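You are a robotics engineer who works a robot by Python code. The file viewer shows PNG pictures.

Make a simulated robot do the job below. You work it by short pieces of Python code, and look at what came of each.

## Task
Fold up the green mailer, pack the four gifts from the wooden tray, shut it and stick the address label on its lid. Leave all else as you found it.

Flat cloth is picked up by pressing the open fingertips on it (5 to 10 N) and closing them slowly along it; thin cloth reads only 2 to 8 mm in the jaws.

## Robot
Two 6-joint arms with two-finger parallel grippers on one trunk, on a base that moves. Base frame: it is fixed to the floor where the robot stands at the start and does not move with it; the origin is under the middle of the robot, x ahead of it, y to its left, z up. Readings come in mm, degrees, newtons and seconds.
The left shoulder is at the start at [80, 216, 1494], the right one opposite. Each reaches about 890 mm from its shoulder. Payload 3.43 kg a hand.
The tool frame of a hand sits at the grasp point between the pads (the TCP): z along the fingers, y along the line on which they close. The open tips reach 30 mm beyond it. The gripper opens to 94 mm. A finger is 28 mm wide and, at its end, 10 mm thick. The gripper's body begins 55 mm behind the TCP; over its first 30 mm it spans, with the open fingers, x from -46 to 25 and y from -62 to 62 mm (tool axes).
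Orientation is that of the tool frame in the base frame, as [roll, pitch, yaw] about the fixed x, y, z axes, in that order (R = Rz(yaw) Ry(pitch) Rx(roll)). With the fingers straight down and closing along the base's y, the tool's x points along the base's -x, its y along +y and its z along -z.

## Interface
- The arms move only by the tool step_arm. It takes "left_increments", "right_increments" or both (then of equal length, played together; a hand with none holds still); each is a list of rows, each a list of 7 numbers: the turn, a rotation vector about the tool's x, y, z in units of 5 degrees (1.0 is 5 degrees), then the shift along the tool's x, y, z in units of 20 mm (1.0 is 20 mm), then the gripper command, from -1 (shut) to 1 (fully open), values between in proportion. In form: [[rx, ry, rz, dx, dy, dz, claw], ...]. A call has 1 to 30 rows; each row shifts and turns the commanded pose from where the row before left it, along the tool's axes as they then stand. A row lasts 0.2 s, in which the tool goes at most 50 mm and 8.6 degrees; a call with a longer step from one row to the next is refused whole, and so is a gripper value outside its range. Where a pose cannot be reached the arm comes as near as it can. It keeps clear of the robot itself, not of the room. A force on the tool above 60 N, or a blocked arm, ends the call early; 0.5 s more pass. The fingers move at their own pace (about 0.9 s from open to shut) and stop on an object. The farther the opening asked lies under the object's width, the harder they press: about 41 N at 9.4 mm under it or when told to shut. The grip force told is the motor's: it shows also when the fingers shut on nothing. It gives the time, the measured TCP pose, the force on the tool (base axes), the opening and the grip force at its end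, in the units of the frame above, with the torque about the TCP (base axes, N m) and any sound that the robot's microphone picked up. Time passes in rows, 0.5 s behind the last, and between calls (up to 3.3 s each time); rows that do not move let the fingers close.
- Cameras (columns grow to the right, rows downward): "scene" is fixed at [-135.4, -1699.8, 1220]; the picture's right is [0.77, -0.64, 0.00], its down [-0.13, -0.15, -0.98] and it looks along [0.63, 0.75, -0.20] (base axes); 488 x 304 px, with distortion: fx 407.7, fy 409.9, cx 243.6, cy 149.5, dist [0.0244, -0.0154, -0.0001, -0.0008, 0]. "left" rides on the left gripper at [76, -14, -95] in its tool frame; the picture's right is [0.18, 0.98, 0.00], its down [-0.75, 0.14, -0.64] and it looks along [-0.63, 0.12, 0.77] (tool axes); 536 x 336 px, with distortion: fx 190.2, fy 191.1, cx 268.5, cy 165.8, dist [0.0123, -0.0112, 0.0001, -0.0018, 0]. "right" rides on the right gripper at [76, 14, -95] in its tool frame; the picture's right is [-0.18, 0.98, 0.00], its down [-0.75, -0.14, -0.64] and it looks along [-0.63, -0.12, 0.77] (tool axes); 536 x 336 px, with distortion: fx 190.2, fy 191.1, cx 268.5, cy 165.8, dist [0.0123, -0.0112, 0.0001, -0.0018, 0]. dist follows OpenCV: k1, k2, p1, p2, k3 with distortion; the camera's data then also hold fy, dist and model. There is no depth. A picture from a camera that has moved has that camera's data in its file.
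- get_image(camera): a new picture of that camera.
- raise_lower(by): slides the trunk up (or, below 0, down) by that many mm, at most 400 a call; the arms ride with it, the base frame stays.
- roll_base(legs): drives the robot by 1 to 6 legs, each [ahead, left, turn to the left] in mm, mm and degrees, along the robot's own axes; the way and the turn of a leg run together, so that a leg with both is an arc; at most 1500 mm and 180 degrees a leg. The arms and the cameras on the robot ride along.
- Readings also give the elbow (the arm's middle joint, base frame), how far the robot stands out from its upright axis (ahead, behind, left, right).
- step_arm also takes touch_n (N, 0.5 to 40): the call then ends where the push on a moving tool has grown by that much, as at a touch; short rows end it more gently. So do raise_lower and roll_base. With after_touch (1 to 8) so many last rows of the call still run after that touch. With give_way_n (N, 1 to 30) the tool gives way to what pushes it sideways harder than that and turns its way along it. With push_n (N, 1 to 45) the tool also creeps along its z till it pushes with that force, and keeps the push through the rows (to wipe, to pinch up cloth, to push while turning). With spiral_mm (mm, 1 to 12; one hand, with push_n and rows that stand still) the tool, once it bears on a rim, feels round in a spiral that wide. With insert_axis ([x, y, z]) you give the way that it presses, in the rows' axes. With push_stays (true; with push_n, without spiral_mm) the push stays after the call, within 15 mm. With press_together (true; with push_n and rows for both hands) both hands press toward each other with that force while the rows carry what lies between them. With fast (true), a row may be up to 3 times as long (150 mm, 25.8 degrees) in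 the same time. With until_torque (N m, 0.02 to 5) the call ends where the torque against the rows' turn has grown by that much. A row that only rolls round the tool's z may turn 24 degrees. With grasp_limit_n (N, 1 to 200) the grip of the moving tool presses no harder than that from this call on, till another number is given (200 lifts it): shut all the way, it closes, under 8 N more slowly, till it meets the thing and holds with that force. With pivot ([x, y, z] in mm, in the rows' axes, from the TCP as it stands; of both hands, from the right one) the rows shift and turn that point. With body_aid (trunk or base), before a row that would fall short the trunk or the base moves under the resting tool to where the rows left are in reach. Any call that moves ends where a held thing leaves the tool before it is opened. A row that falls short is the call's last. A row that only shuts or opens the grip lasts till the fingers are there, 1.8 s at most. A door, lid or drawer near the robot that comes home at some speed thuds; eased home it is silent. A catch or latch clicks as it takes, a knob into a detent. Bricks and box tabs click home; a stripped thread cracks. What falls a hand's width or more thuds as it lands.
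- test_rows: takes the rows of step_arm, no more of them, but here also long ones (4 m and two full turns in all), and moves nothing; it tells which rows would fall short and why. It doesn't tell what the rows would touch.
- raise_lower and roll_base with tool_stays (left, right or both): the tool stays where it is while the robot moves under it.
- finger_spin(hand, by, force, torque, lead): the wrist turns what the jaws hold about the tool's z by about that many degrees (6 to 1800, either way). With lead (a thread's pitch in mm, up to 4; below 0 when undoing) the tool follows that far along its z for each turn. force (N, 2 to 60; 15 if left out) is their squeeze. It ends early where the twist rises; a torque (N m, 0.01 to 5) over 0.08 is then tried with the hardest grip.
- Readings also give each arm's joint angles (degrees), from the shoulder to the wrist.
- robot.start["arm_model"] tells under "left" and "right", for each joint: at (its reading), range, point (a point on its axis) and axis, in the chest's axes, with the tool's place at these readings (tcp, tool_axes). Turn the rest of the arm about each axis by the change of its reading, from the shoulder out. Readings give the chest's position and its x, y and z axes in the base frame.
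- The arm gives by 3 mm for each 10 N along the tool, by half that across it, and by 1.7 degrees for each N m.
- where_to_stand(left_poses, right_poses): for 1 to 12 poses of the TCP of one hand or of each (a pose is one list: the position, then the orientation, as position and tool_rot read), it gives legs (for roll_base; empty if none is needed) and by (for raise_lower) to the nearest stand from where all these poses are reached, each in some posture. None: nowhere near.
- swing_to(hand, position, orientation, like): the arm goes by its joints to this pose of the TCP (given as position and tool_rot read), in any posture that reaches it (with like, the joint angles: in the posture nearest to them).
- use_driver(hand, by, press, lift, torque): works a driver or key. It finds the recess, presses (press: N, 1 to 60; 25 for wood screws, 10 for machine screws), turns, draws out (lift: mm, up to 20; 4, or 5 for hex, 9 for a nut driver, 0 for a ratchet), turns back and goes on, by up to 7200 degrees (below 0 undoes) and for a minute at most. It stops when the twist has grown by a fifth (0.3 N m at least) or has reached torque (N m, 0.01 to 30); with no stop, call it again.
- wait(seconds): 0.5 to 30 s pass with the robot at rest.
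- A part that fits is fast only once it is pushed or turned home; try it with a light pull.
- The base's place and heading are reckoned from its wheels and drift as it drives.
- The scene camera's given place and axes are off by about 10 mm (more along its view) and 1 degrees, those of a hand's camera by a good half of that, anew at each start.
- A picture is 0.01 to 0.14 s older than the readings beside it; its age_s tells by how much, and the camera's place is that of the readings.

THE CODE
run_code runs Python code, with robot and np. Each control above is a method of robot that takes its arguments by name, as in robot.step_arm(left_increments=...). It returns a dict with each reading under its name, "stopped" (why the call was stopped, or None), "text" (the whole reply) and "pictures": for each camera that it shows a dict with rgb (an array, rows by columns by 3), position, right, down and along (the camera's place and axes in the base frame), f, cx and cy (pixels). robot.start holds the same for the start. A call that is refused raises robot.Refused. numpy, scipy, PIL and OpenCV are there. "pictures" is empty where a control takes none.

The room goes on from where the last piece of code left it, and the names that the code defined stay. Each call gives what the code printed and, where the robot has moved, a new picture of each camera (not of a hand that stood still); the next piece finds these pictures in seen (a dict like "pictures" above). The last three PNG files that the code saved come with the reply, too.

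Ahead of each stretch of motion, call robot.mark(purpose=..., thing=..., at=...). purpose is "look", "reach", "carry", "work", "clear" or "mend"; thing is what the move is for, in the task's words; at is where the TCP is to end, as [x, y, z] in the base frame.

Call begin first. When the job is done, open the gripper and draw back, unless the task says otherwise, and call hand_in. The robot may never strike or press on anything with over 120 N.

Request:
begin()

```text
The code runs in /workdir/runs/start0.
time_s: 0.0
left_position: [503.4, 0.0, 985.3]
left_tool_rot: [-180.0, 0.0, 180.0]
left_force: [-0.6, -0.4, 0.6]
left_wrist_torque: [0.0, -0.01, 0.01]
left_opening: 93.9
left_grasp_force: 0.1
left_joint angles: [-26.9, 19.7, 0.0, 81.5, 0.0, -101.3, 26.9]
left_elbow: [218.7, 143.5, 1165.9]
right_position: [281.0, -689.5, 1042.6]
right_tool_rot: [-180.0, 0.0, -180.0]
right_force: [0.1, -0.1, -0.6]
right_wrist_torque: [0.0, 0.0, -0.01]
right_opening: 93.9
right_grasp_force: 0.1
right_joint angles: [67.1, 27.4, 0.0, 79.8, 0.0, -107.2, -67.1]
right_elbow: [158.6, -395.7, 1190.7]
trunk travel left (down, up): [-825.0, 15.0]
robot x, y, heading: [-0.5, 3.5, -0.2]
stands out: [556.0, 332.0, 309.0, 751.0]
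chest position: [-0.6, -0.5, 1493.6]
chest axes: [[1.0, 0.0, -0.0002], [0.0, 1.0, 0.0002], [0.0002, -0.0002, 1.0]]
at 0 s; pictures: scene, right, left
```

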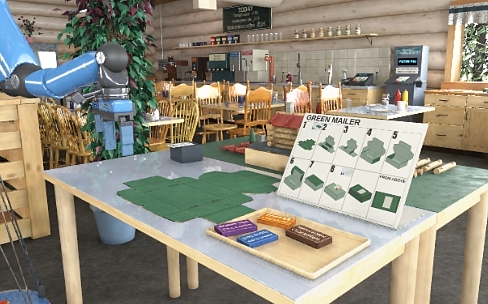

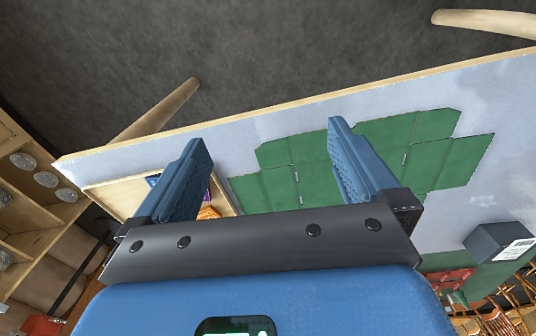

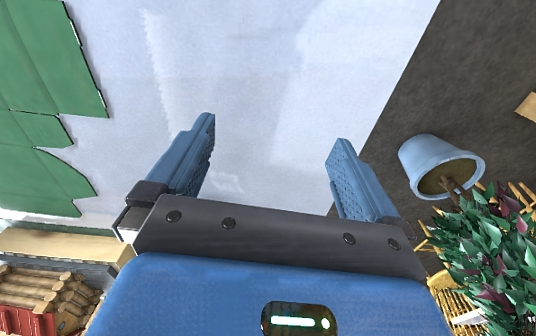

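```python
import numpy as np, cv2
from PIL import Image
print(robot.start.keys())
for k,v in robot.start['pictures'].items():
    print(k,{a:(b if a!='rgb' else b.shape) for a,b in v.items()})
print(robot.start['arm_model'])
def save(name, rgb, s=3, box=None):
    if box is not None:
        x0,y0,x1,y1=box
        rgb=rgb[y0:y1,x0:x1]
    im=cv2.resize(np.ascontiguousarray(rgb),None,fx=s,fy=s,interpolation=cv2.INTER_CUBIC)
    Image.fromarray(im).save(name)
P=robot.start['pictures']
save('scene.png',P['scene']['rgb'],3)
save('card.png',P['scene']['rgb'],8,(265,105,435,235))
save('right.png',P['right']['rgb'],3)
print([m for m in dir(robot) if not m.startswith('_')])
```

```text
dict_keys(['stopped', 'text', 'time_s', 'left_position', 'left_tool_rot', 'left_force', 'left_wrist_torque', 'left_opening', 'left_grasp_force', 'left_joint angles', 'left_elbow', 'right_position', 'right_tool_rot', 'right_force', 'right_wrist_torque', 'right_opening', 'right_grasp_force', 'right_joint angles', 'right_elbow', 'trunk travel left (down, up)', 'robot x, y, heading', 'stands out', 'chest position', 'chest axes', 'pictures', 'arm_model'])
scene {'position': array([ -135.4, -1699.8,  1220. ]), 'right': array([ 0.7677, -0.6408,  0.    ]), 'down': array([-0.1281, -0.1534, -0.9798]), 'along': array([ 0.6279,  0.7522, -0.1999]), 'f': 407.7, 'cx': 243.6, 'cy': 149.5, 'fy': 409.9, 'dist': array([ 0.0244, -0.0154, -0.0001, -0.0008,  0.    ]), 'model': 'radial', 'age_s': 0.091, 'rgb': (304, 488, 3)}
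right {'position': array([ 203.5, -673. , 1136.3]), 'right': array([ 1.829e-01,  9.831e-01, -4.000e-04]), 'down': array([ 0.7542, -0.1401,  0.6416]), 'along': array([ 0.6307, -0.1175, -0.7671]), 'f': 190.2, 'cx': 268.5, 'cy': 165.8, 'fy': 191.1, 'dist': array([ 0.0123, -0.0112,  0.0001, -0.0018,  0.    ]), 'model': 'radial', 'age_s': 0.044, 'rgb': (336, 536, 3)}
left {'position': array([ 429. ,  -13.5, 1080.9]), 'right': array([-1.826e-01,  9.832e-01, -3.000e-04]), 'down': array([0.754 , 0.1402, 0.6417]), 'along': array([ 0.6309,  0.1169, -0.767 ]), 'f': 190.2, 'cx': 268.5, 'cy': 165.8, 'fy': 191.1, 'dist': array([ 0.0123, -0.0112,  0.0001, -0.0018,  0.    ]), 'model': 'radial', 'age_s': 0.023, 'rgb': (336, 536, 3)}
{'left': {'at': [-26.91, 19.7, 0.0, 81.54, 0.0, -101.25, 26.9], 'range': [[-107.0, 107.0], [-66.0, 124.0], [0.0, 0.0], [2.0, 147.0], [-164.0, 164.0], [-115.0, 115.0], [-172.0, 172.0]], 'point': [[79.7, 215.9, 102.1], [79.7, 215.9, 0.2], [112.4, 199.3, -102.2], [219.8, 144.7, -328.5], [315.1, 96.4, -345.0], [504.0, 0.5, -302.8], [504.0, 0.5, -372.8]], 'axis': [[-0.0002, 0.0002, 1.0], [-0.4525, -0.8917, 0.0001], [0.0, 0.0, 0.0], [-0.4525, -0.8917, 0.0001], [-0.8746, 0.4438, -0.1953], [-0.4525, -0.8918, 0.0], [-0.0002, 0.0001, 1.0]], 'slides': [False, False, False, False, False, False, False], 'tcp': [504.0, 0.5, -507.8], 'tool_axes': [[-1.0, 0.0, -0.0002], [0.0, 1.0, -0.0001], [0.0002, -0.0001, -1.0]]}, 'right': {'at': [67.06, 27.38, 0.0, 79.78, 0.0, -107.15, -67.06], 'range': [[-107.0, 107.0], [-66.0, 124.0], [0.0, 0.0], [2.0, 147.0], [-164.0, 164.0], [-115.0, 115.0], [-172.0, 172.0]], 'point': [[79.7, -215.4, 102.1], [79.7, -215.4, 0.3], [99.2, -261.5, -96.3], [157.5, -399.2, -304.5], [199.6, -498.7, -309.9], [280.0, -688.7, -246.2], [280.1, -688.7, -316.2]],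 'axis': [[0.0002, -0.0002, -1.0], [-0.9209, -0.3897, -0.0001], [0.0, 0.0, 0.0], [-0.9209, -0.3897, -0.0001], [0.3723, -0.8799, 0.2951], [-0.9209, -0.3897, 0.0], [0.0001, -0.0002, -1.0]], 'slides': [False, False, False, False, False, False, False], 'tcp': [280.1, -688.7, -451.2], 'tool_axes': [[-1.0, 0.0, -0.0001], [0.0, 1.0, -0.0002], [0.0001, -0.0002, -1.0]]}}
['Refused', 'start']
at 0 s; pictures: scene.png, card.png, right.png
```

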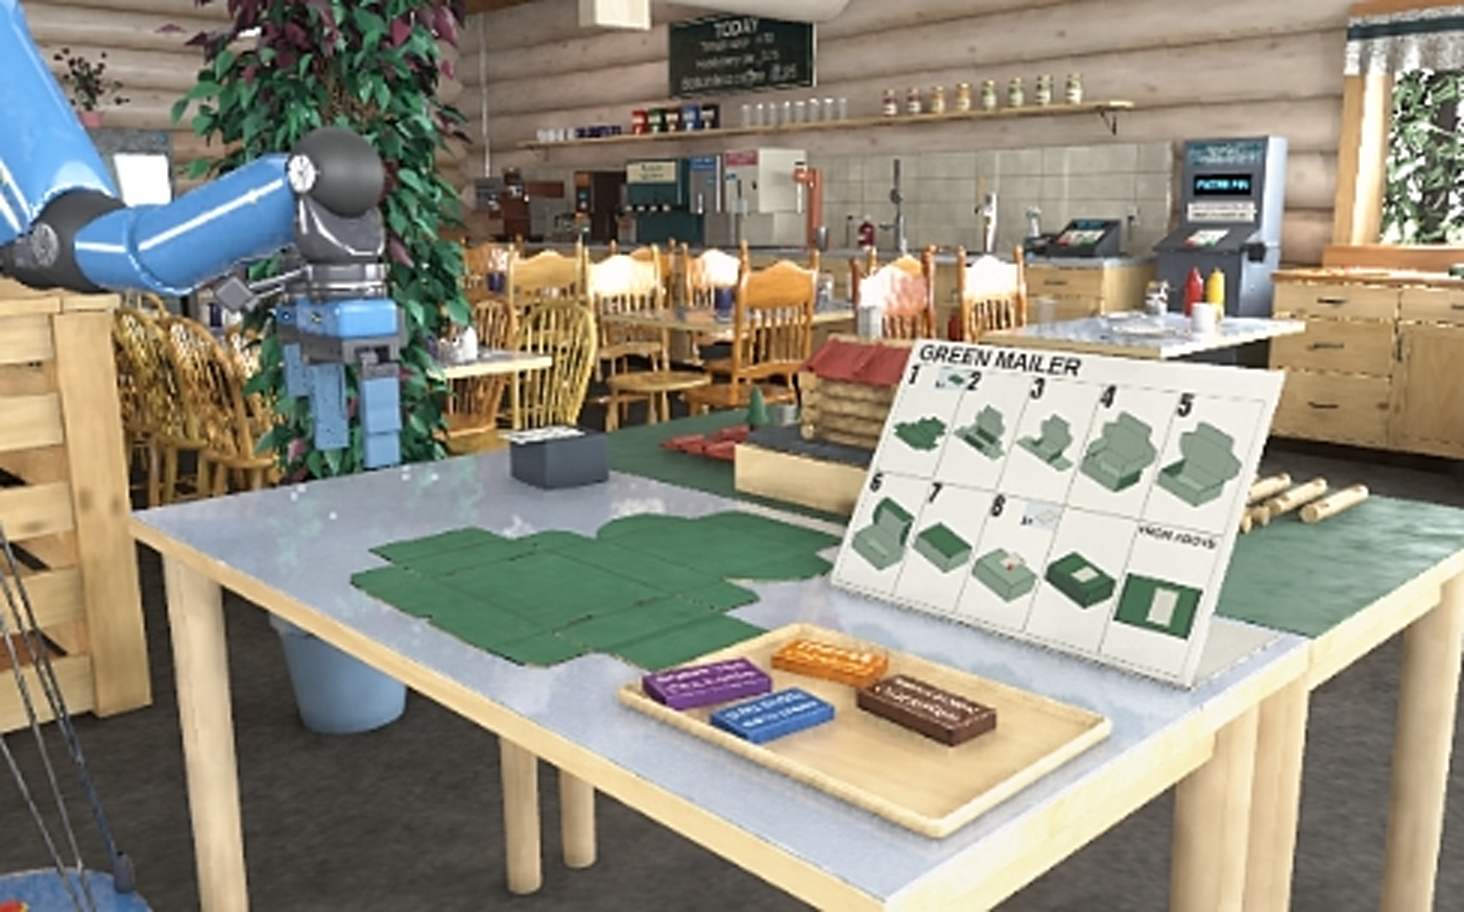

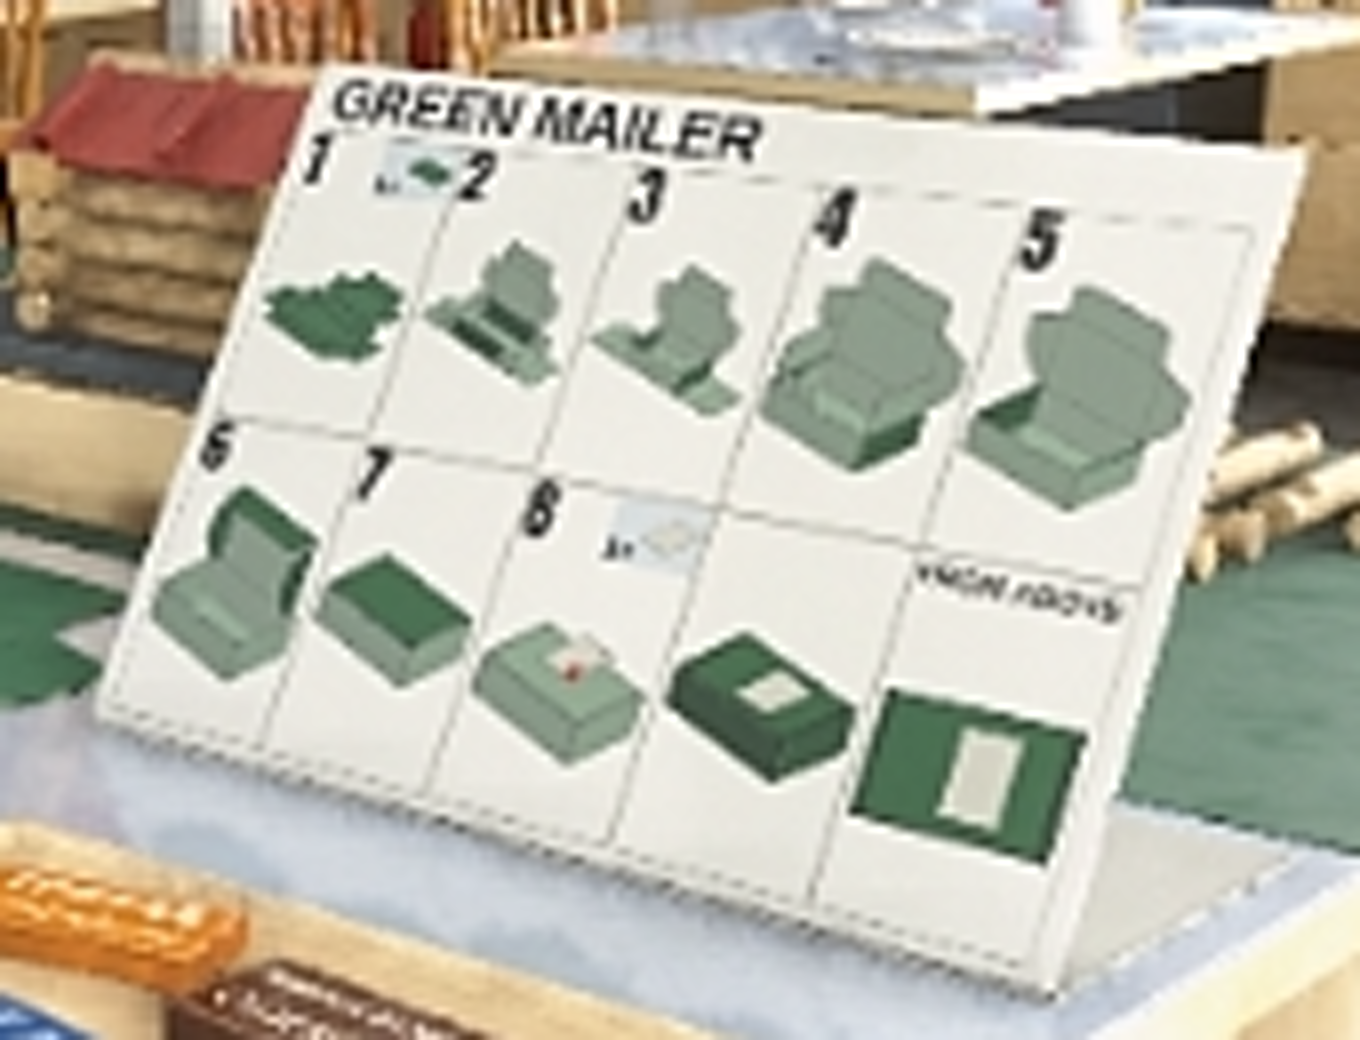

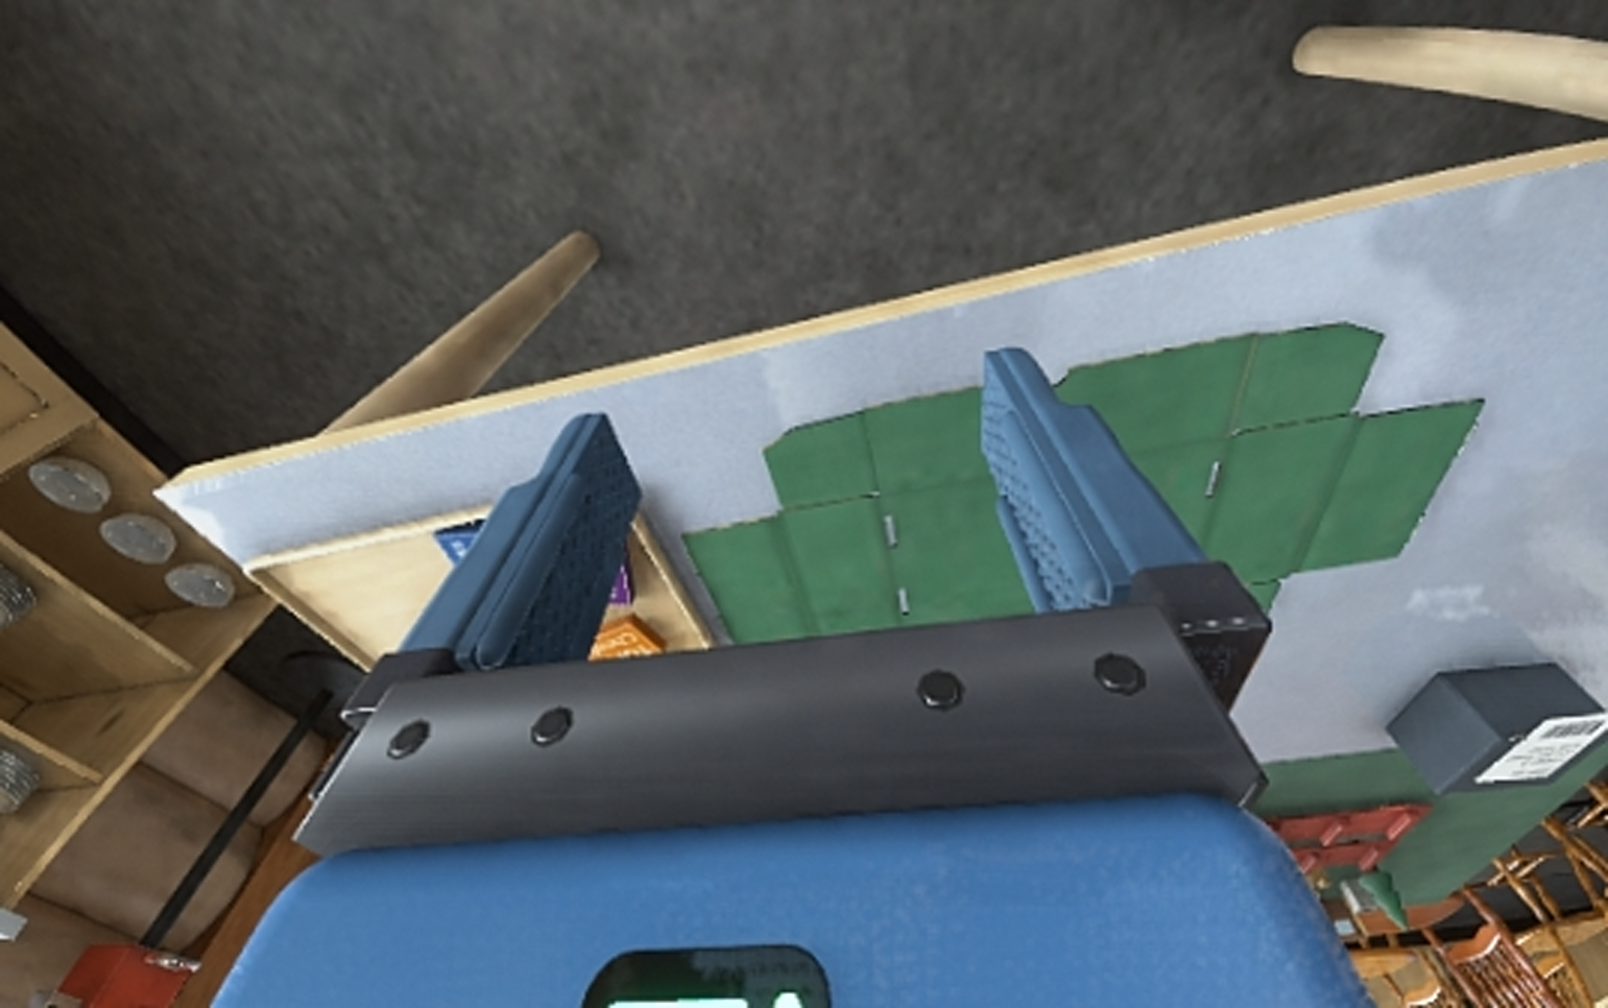

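```python
def grab(cam,n=1):
    ims=[];p=None
    for i in range(n):
        r=robot.get_image(camera=cam)
        p=r['pictures'][cam]
        ims.append(p['rgb'].astype(np.float32))
    p=dict(p); p['rgb']=np.clip(np.mean(ims,0)+0.5,0,255).astype(np.uint8); p['ims']=ims
    return p
S0=grab('scene',8); R0=grab('right',8); L0=grab('left',8)
print([np.std(p['ims'][0]-p['ims'][1]) for p in (S0,R0,L0)])
save('blank.png',S0['rgb'],8,(105,160,290,232))
save('left.png',L0['rgb'],3)
# rectified card
src=np.float32([[265+325/8,105+68/8],[265+1305/8,105+152/8],[265+1055/8,105+1000/8],[265+95/8,105+718/8]])-0.5+1/16
dst=np.float32([[0,0],[1600,0],[1600,1100],[0,1100]])
H=cv2.getPerspectiveTransform(src,dst)
Image.fromarray(cv2.warpPerspective(S0['rgb'],H,(1600,1100),flags=cv2.INTER_LANCZOS4)).save('card.png')
r=robot.get_image(camera='scene'); print(r['text'])
```

```text
[np.float32(1.0793254), np.float32(2.4142058), np.float32(4.196783)]
taken
at 0 s; pictures: blank.png, left.png, card.png
```

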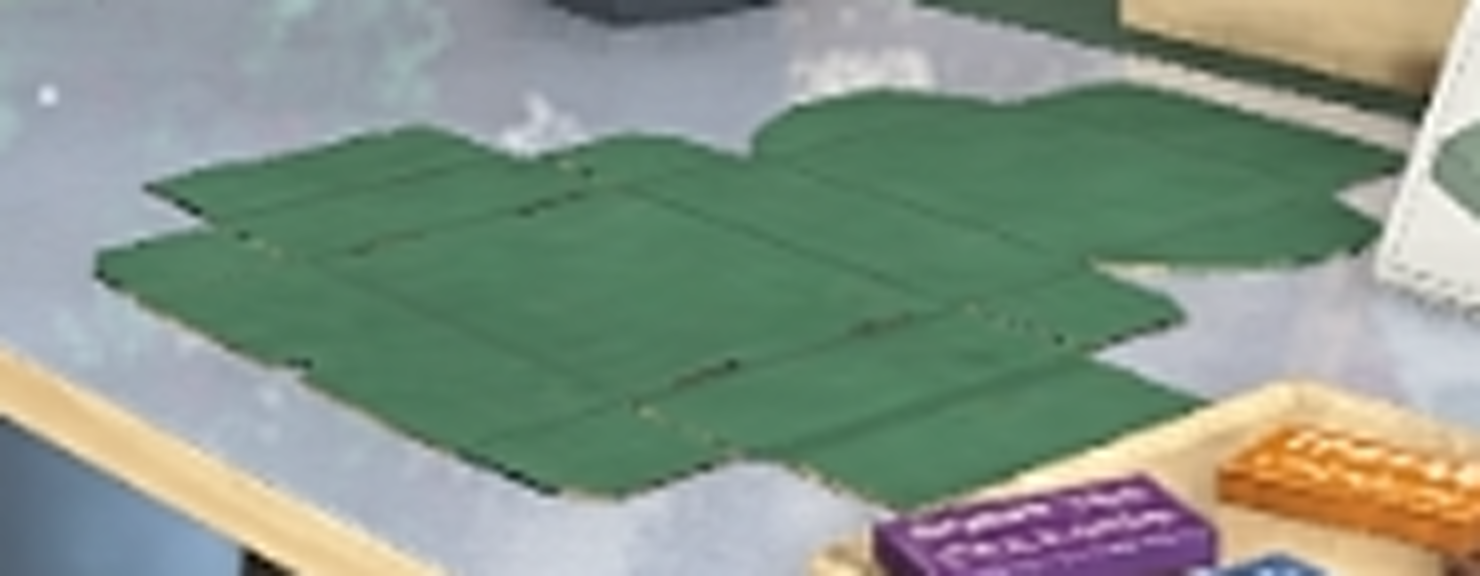

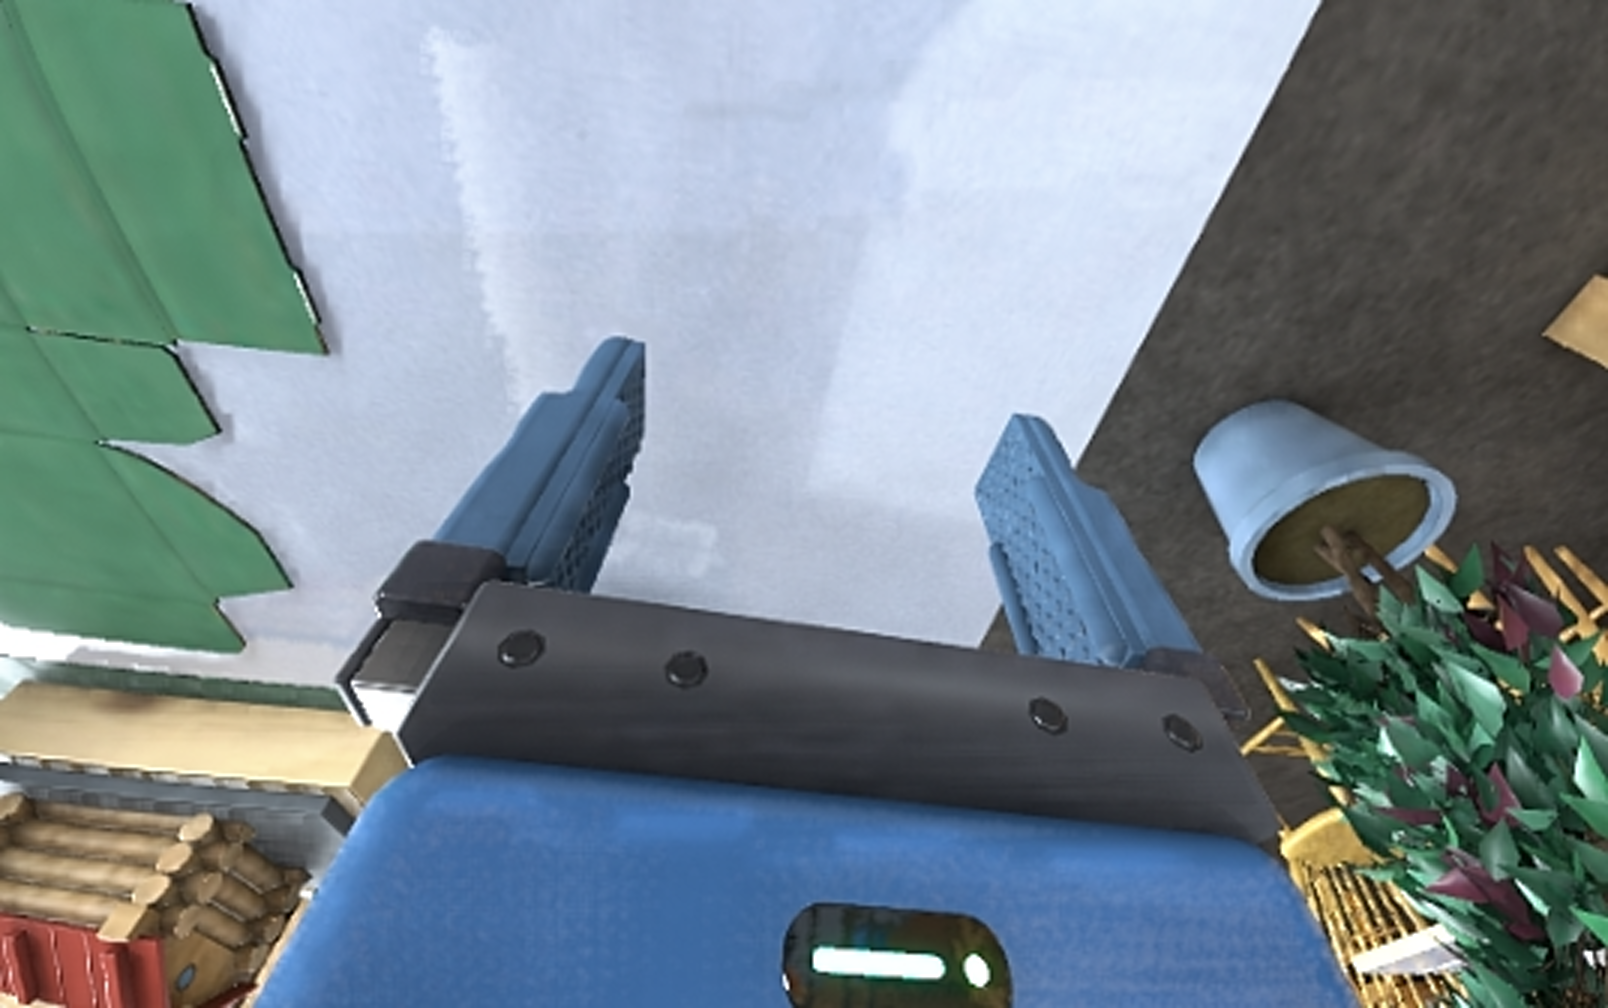

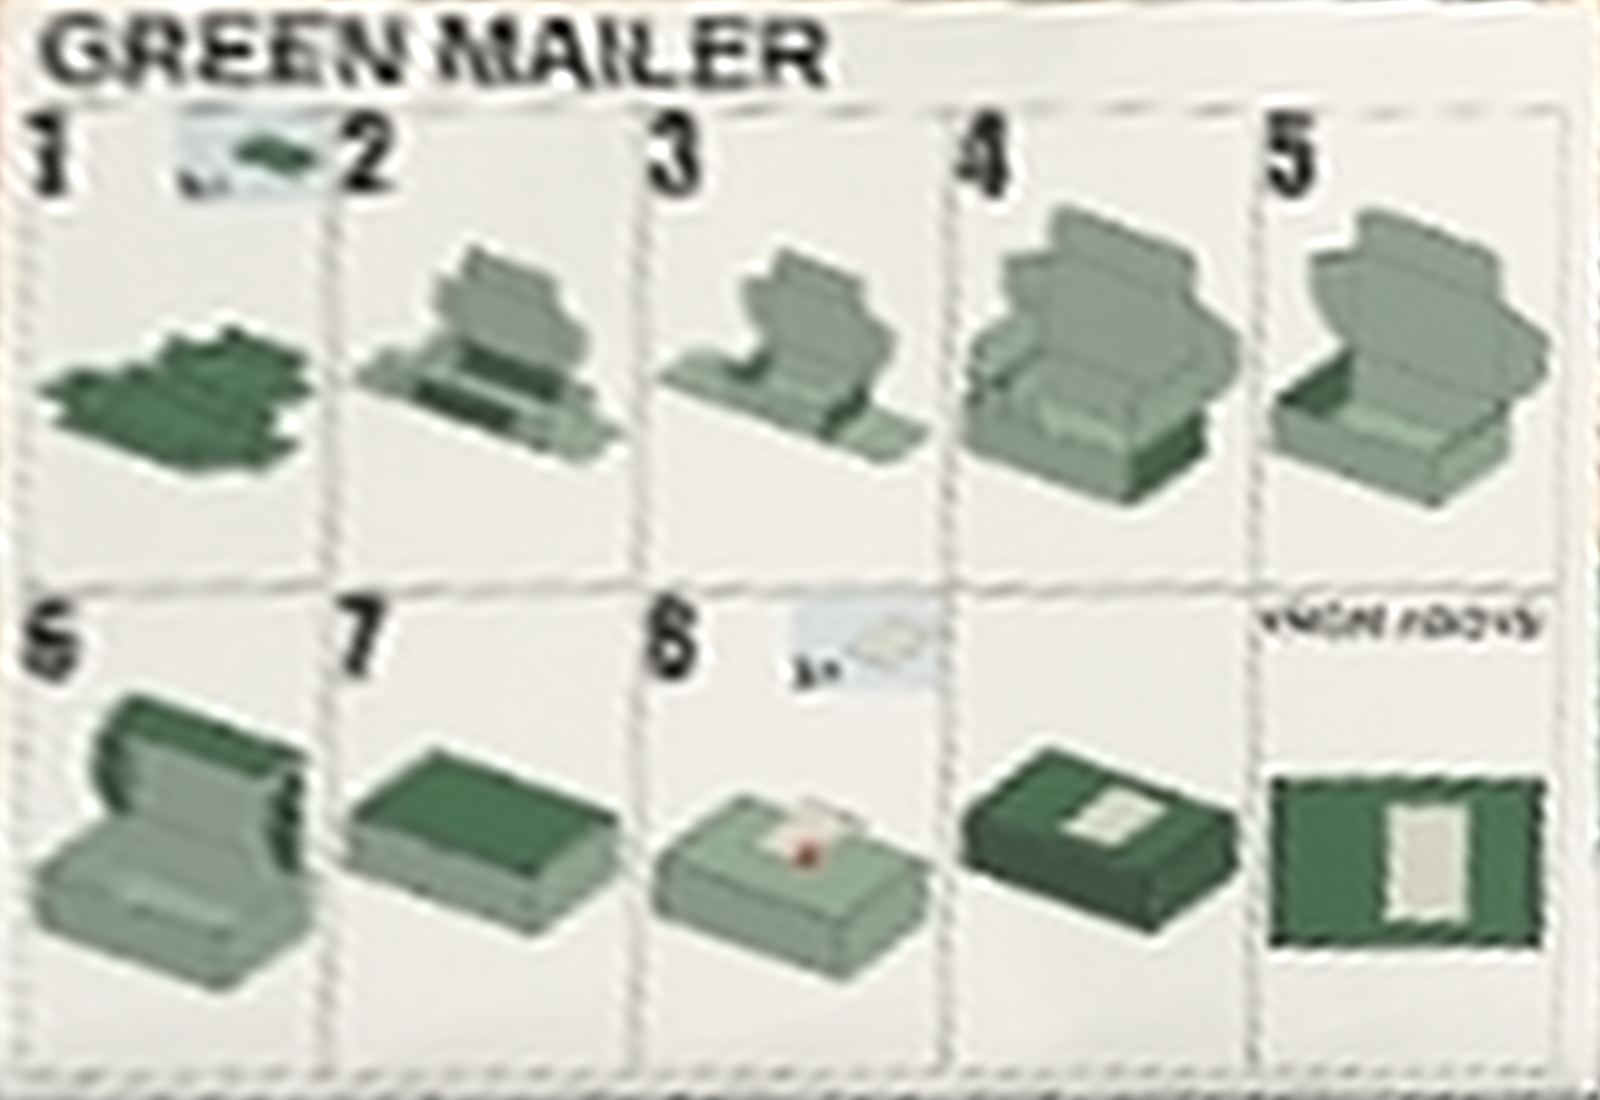

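```python
from scipy.spatial.transform import Rotation as Rot
from scipy.optimize import least_squares
def camK(p): return np.array([[p['f'],0,p['cx']],[0,p['fy'],p['cy']],[0,0,1.]])
def camR(p):
    M=np.array([p['right'],p['down'],p['along']],float)
    u,s,vt=np.linalg.svd(M); return u@vt
def ray(p,uv):
    uv=np.array(uv,float).reshape(-1,1,2)
    n=cv2.undistortPointsIter(uv,camK(p),np.array(p['dist'],float),None,None,(cv2.TERM_CRITERIA_COUNT|cv2.TERM_CRITERIA_EPS,50,1e-9)).reshape(-1,2)
    d=np.c_[n,np.ones(len(n))]@camR(p)
    return d/np.linalg.norm(d,axis=1,keepdims=True)
def proj(p,X):
    X=np.array(X,float).reshape(-1,3)
    c=(X-p['position'])@camR(p).T
    z=np.maximum(c[:,2],1e-3)
    x=c[:,0]/z;y=c[:,1]/z; r2=x*x+y*y
    k1,k2,p1,p2,k3=p['dist']
    r2c=np.minimum(r2,4.0)
    g=1+k1*r2c+k2*r2c**2+k3*r2c**3
    xd=x*g+2*p1*x*y+p2*(r2+2*x*x); yd=y*g+p1*(r2+2*y*y)+2*p2*x*y
    return np.c_[xd*p['f']+p['cx'],yd*p['fy']+p['cy']]
def onz(p,uv,z):
    d=ray(p,uv); t=(z-p['position'][2])/d[:,2]
    return p['position']+d*t[:,None]
def tri(obs):
    A=np.zeros((3,3));b=np.zeros(3)
    for p,uv in obs:
        d=ray(p,uv)[0]; M=np.eye(3)-np.outer(d,d); A+=M;b+=M@p['position']
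    X=np.linalg.solve(A,b)
    return X,[np.round(proj(p,X)[0]-uv,1) for p,uv in obs]
def z2p(u,v,s=3,x0=0,y0=0): return np.array([x0+(u+0.5)/s-0.5,y0+(v+0.5)/s-0.5])
np.set_printoptions(suppress=True,precision=1,linewidth=160)
sb=lambda u,v:z2p(u,v,8,105,160)
pts={'Linner_front':[(S0,sb(143,187)),(R0,z2p(1484,400))],
'Linner_back':[(S0,sb(420,125)),(R0,z2p(1402,555)),(L0,z2p(326,353))],
'Linner_backRL':[(R0,z2p(1402,555)),(L0,z2p(326,353))],
'frontLear':[(S0,sb(97,255)),(R0,z2p(1384,335))],
'frontRear':[(S0,sb(620,497)),(R0,z2p(765,450))],
'tablecorner':[(S0,z2p(890,897)),(R0,z2p(155,491))],
'dustL':[(S0,sb(880,90)),(L0,z2p(291,587))],
'tuckL':[(S0,sb(1120,83)),(L0,z2p(245,650))],
}
for k,o in pts.items(): print(k,*tri(o))
def ortho(p,z,x0,x1,y0,y1,s=2):
    # picture: up = +x, left = +y
    xs=np.arange(x1,x0,-1/s); ys=np.arange(y1,y0,-1/s)
    Xg,Yg=np.meshgrid(xs,ys,indexing='ij')
    X=np.c_[Xg.ravel(),Yg.ravel(),np.full(Xg.size,z)]
    uv=proj(p,X).astype(np.float32)
    return cv2.remap(p['rgb'],uv[:,0].reshape(Xg.shape),uv[:,1].reshape(Xg.shape),cv2.INTER_CUBIC)
def gridded(im,x0,x1,y0,y1,s,step=50):
    im=im.copy()
    for x in range(int(np.ceil(x0/step))*step,int(x1),step):
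        r=int((x1-x)*s); cv2.line(im,(0,r),(14,r),(255,0,0),1); cv2.putText(im,str(x),(16,r+4),0,0.45,(255,0,0),1)
        for y in range(int(np.ceil(y0/step))*step,int(y1),step):
            c=int((y1-y)*s); cv2.drawMarker(im,(c,r),(255,0,0),cv2.MARKER_CROSS,7,1)
    for y in range(int(np.ceil(y0/step))*step,int(y1),step):
        c=int((y1-y)*s); cv2.putText(im,str(y),(c-18,14),0,0.45,(255,0,0),1)
    return im
```

```text
Linner_front [ 485.4 -235.7  782. ] [array([ 1.6, -0.9]), array([ 1.1, -3.2])]
Linner_back [ 621.5 -246.8  793.4] [array([ 0.1, -1.3]), array([-1.8, -4.7]), array([-0.8,  4.5])]
Linner_backRL [ 620.3 -245.8  798.1] [array([ 0.3, -3.7]), array([-2.3,  5.3])]
frontLear [ 421.8 -329.   781.8] [array([ 1.4, -0.6]), array([ 1.2, -2.7])]
frontRear [ 434.5 -747.   789.6] [array([ 0.6, -0.6]), array([ 0.1, -1.1])]
tablecorner [  389.1 -1225.7   790.3] [array([-0.4,  0.5]), array([-0.1,  0.5])]
dustL [ 835.1 -344.   786.9] [array([-0.4,  0.7]), array([-0.7,  1.4])]
tuckL [ 936.5 -418.6  786.4] [array([-0.5,  1.2]), array([-1.2,  2.1])]
at 0 s; pictures: none, as the robot has not moved
```

```python
B=(330,1080,-1280,180)
for n,p in (('o_s',S0),('o_r',R0),('o_l',L0)):
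    Image.fromarray(gridded(ortho(p,787,*B,1.1),*B,1.1,100)).save(n+'.png')
```

```text
at 0 s; pictures: o_s.png, o_r.png, o_l.png
```

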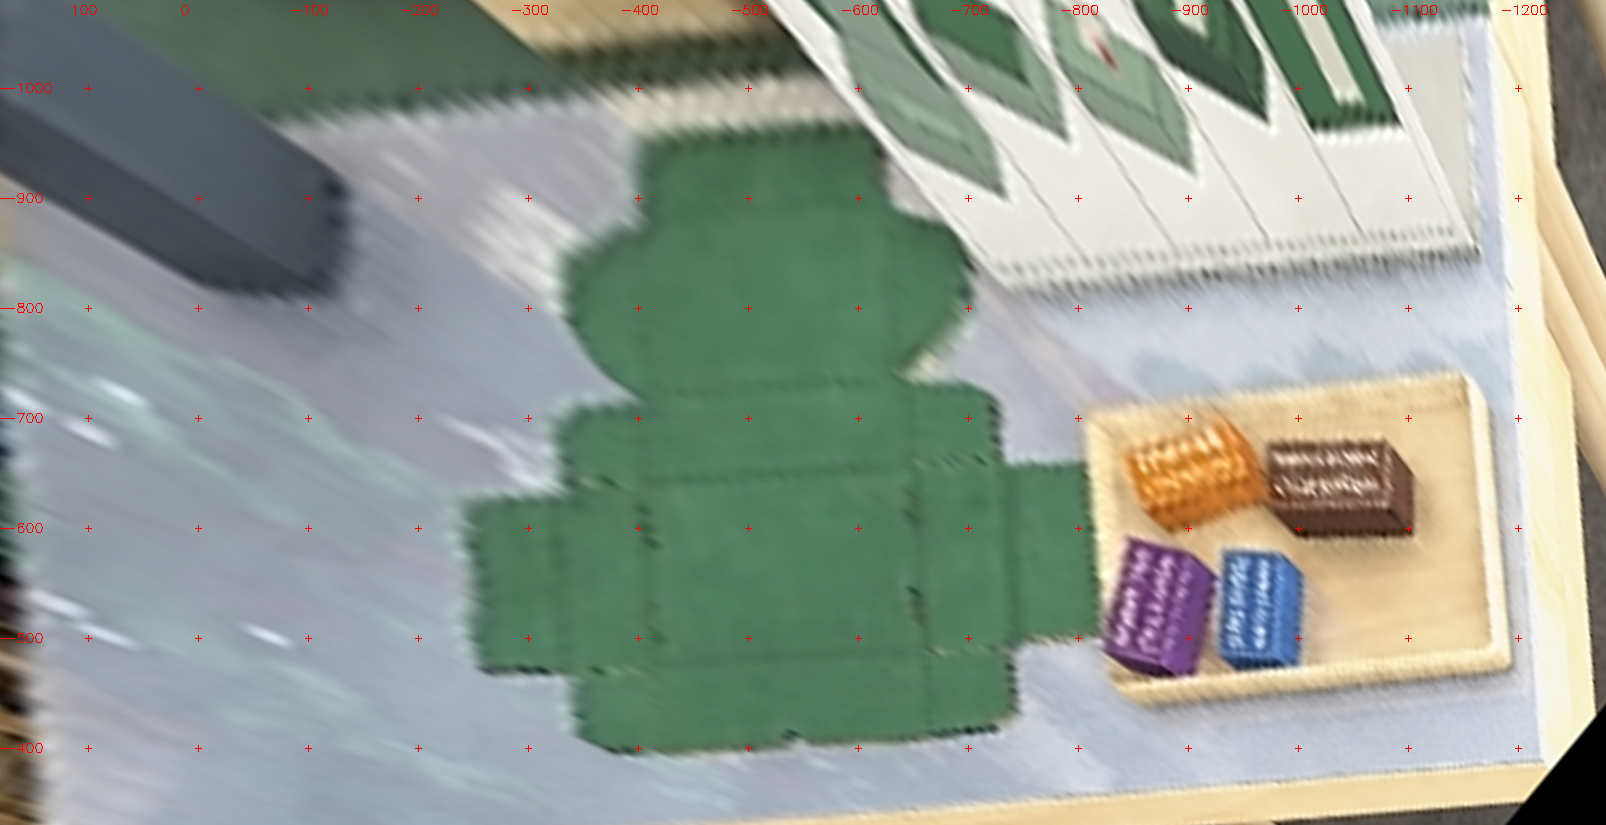

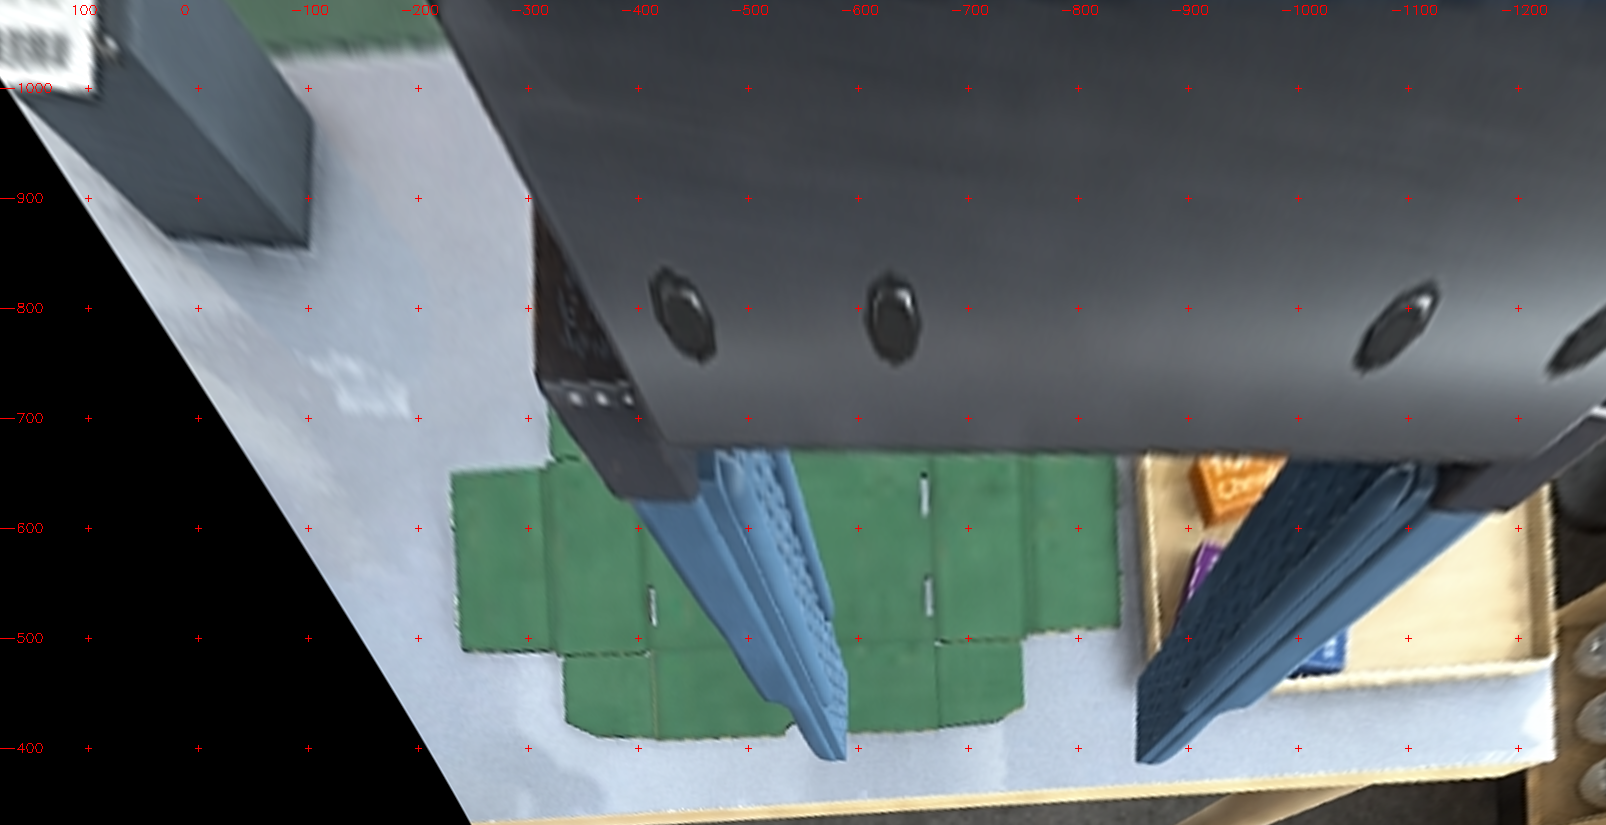

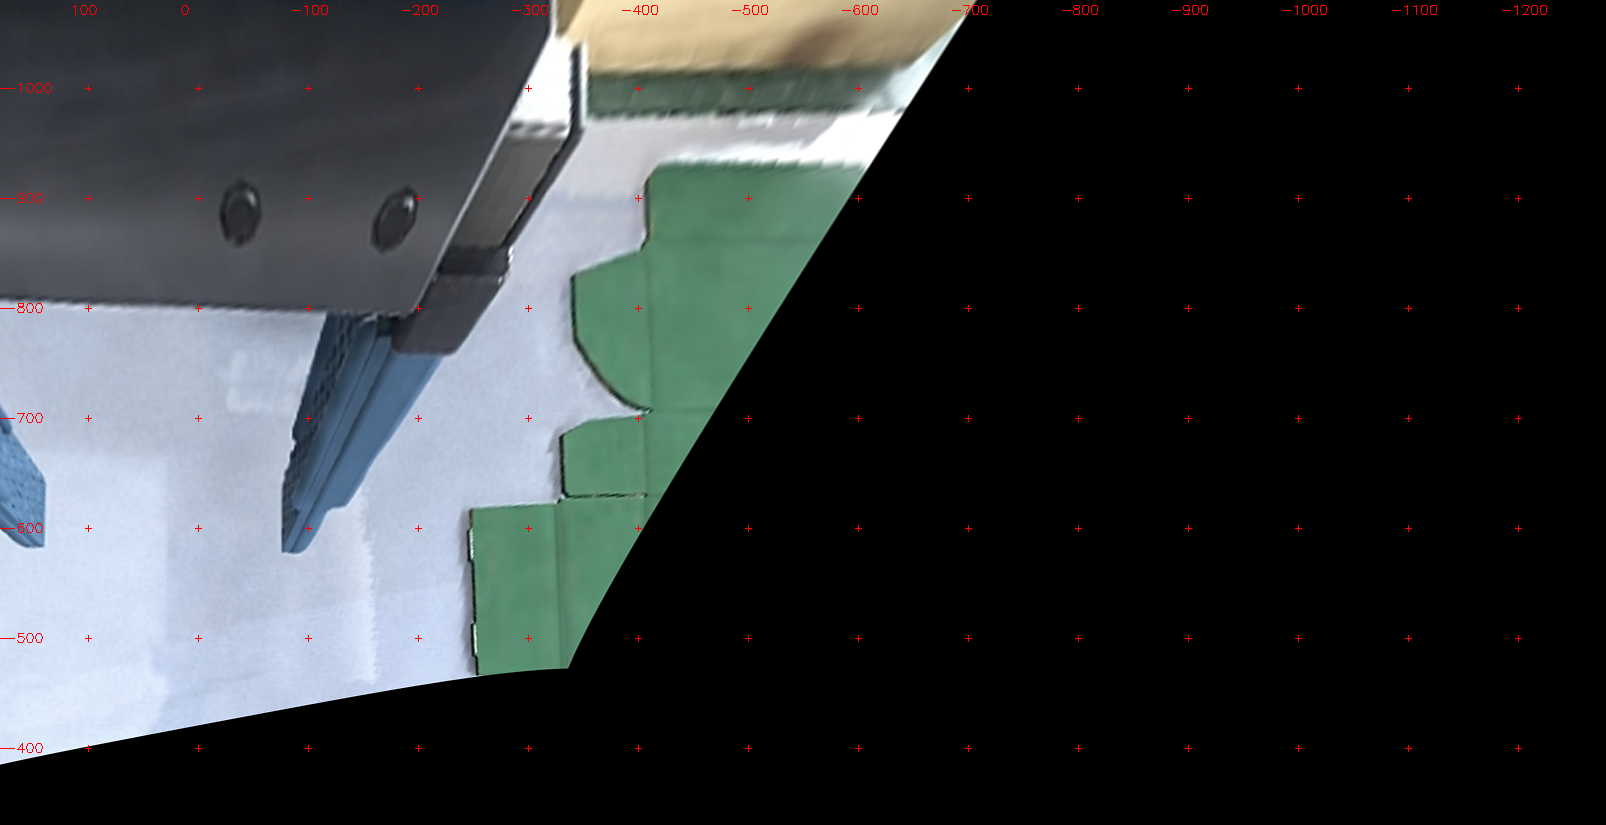

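```python
def RPY(r): return Rot.from_euler('xyz',r,degrees=True).as_matrix()
def toRPY(R): return Rot.from_matrix(R).as_euler('xyz',degrees=True)
def rv(axis,deg):
    a=np.array(axis,float); return Rot.from_rotvec(a/np.linalg.norm(a)*np.radians(deg)).as_matrix()
ST=robot.start
def pose(h,st=None):
    st=st or ST
    return np.array(st[h+'_position'],float),RPY(st[h+'_tool_rot'])
def drawline(im,p,A,B,s,col=(255,0,0),box=(0,0),n=12,th=1):
    X=np.linspace(A,B,n); c=(X-p['position'])@camR(p).T
    uv=proj(p,X); uv=(uv-np.array(box[:2])+0.5)*s-0.5
    for i in range(n-1):
        if c[i,2]>5 and c[i+1,2]>5 and np.abs(uv[i:i+2]).max()<6000:
            cv2.line(im,tuple(np.round(uv[i]*8).astype(int)),tuple(np.round(uv[i+1]*8).astype(int)),col,th,cv2.LINE_AA,3)
def big(p,s,box=None):
    rgb=p['rgb']
    if box is not None: rgb=rgb[box[1]:box[3],box[0]:box[2]]
    return cv2.resize(np.ascontiguousarray(rgb),None,fx=s,fy=s,interpolation=cv2.INTER_CUBIC)
def boxedges(lo,hi):
    import itertools
    V=[np.array(v,float) for v in itertools.product(*zip(lo,hi))]
    return [(V[i],V[j]) for i in range(8) for j in range(i) if np.sum(V[i]!=V[j])==1]
for h,p in (('left',L0),('right',R0)):
    t,R=pose(h); bx=(100,95,440,255); im=big(p,5,bx)
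    for sg in (1,-1):
        for a,b in boxedges((-14,sg*47,-55),(14,sg*57,30)):
            drawline(im,p,t+R@a,t+R@b,5,box=bx)
    Image.fromarray(im).save(h+'_f.png')
save('hand.png',S0['rgb'],8,(50,35,150,165))
print(onz(R0,[z2p(585,240),z2p(1295,50),z2p(0,290),z2p(280,610),z2p(130,790)],0))
print(onz(S0,[z2p(120,880)],250),onz(S0,[z2p(120,880)],350))
```

```text
[[  442.2 -1140.6     0. ]
 [  377.1    79.7     0. ]
 [  301.  -2349.5     0. ]
 [ 1280.5 -2521.3     0. ]
 [ 2274.8 -4197.4     0. ]]
[[228.1 125.6 250. ]] [[190.6 -62.6 350. ]]
at 0 s; pictures: left_f.png, right_f.png, hand.png
```

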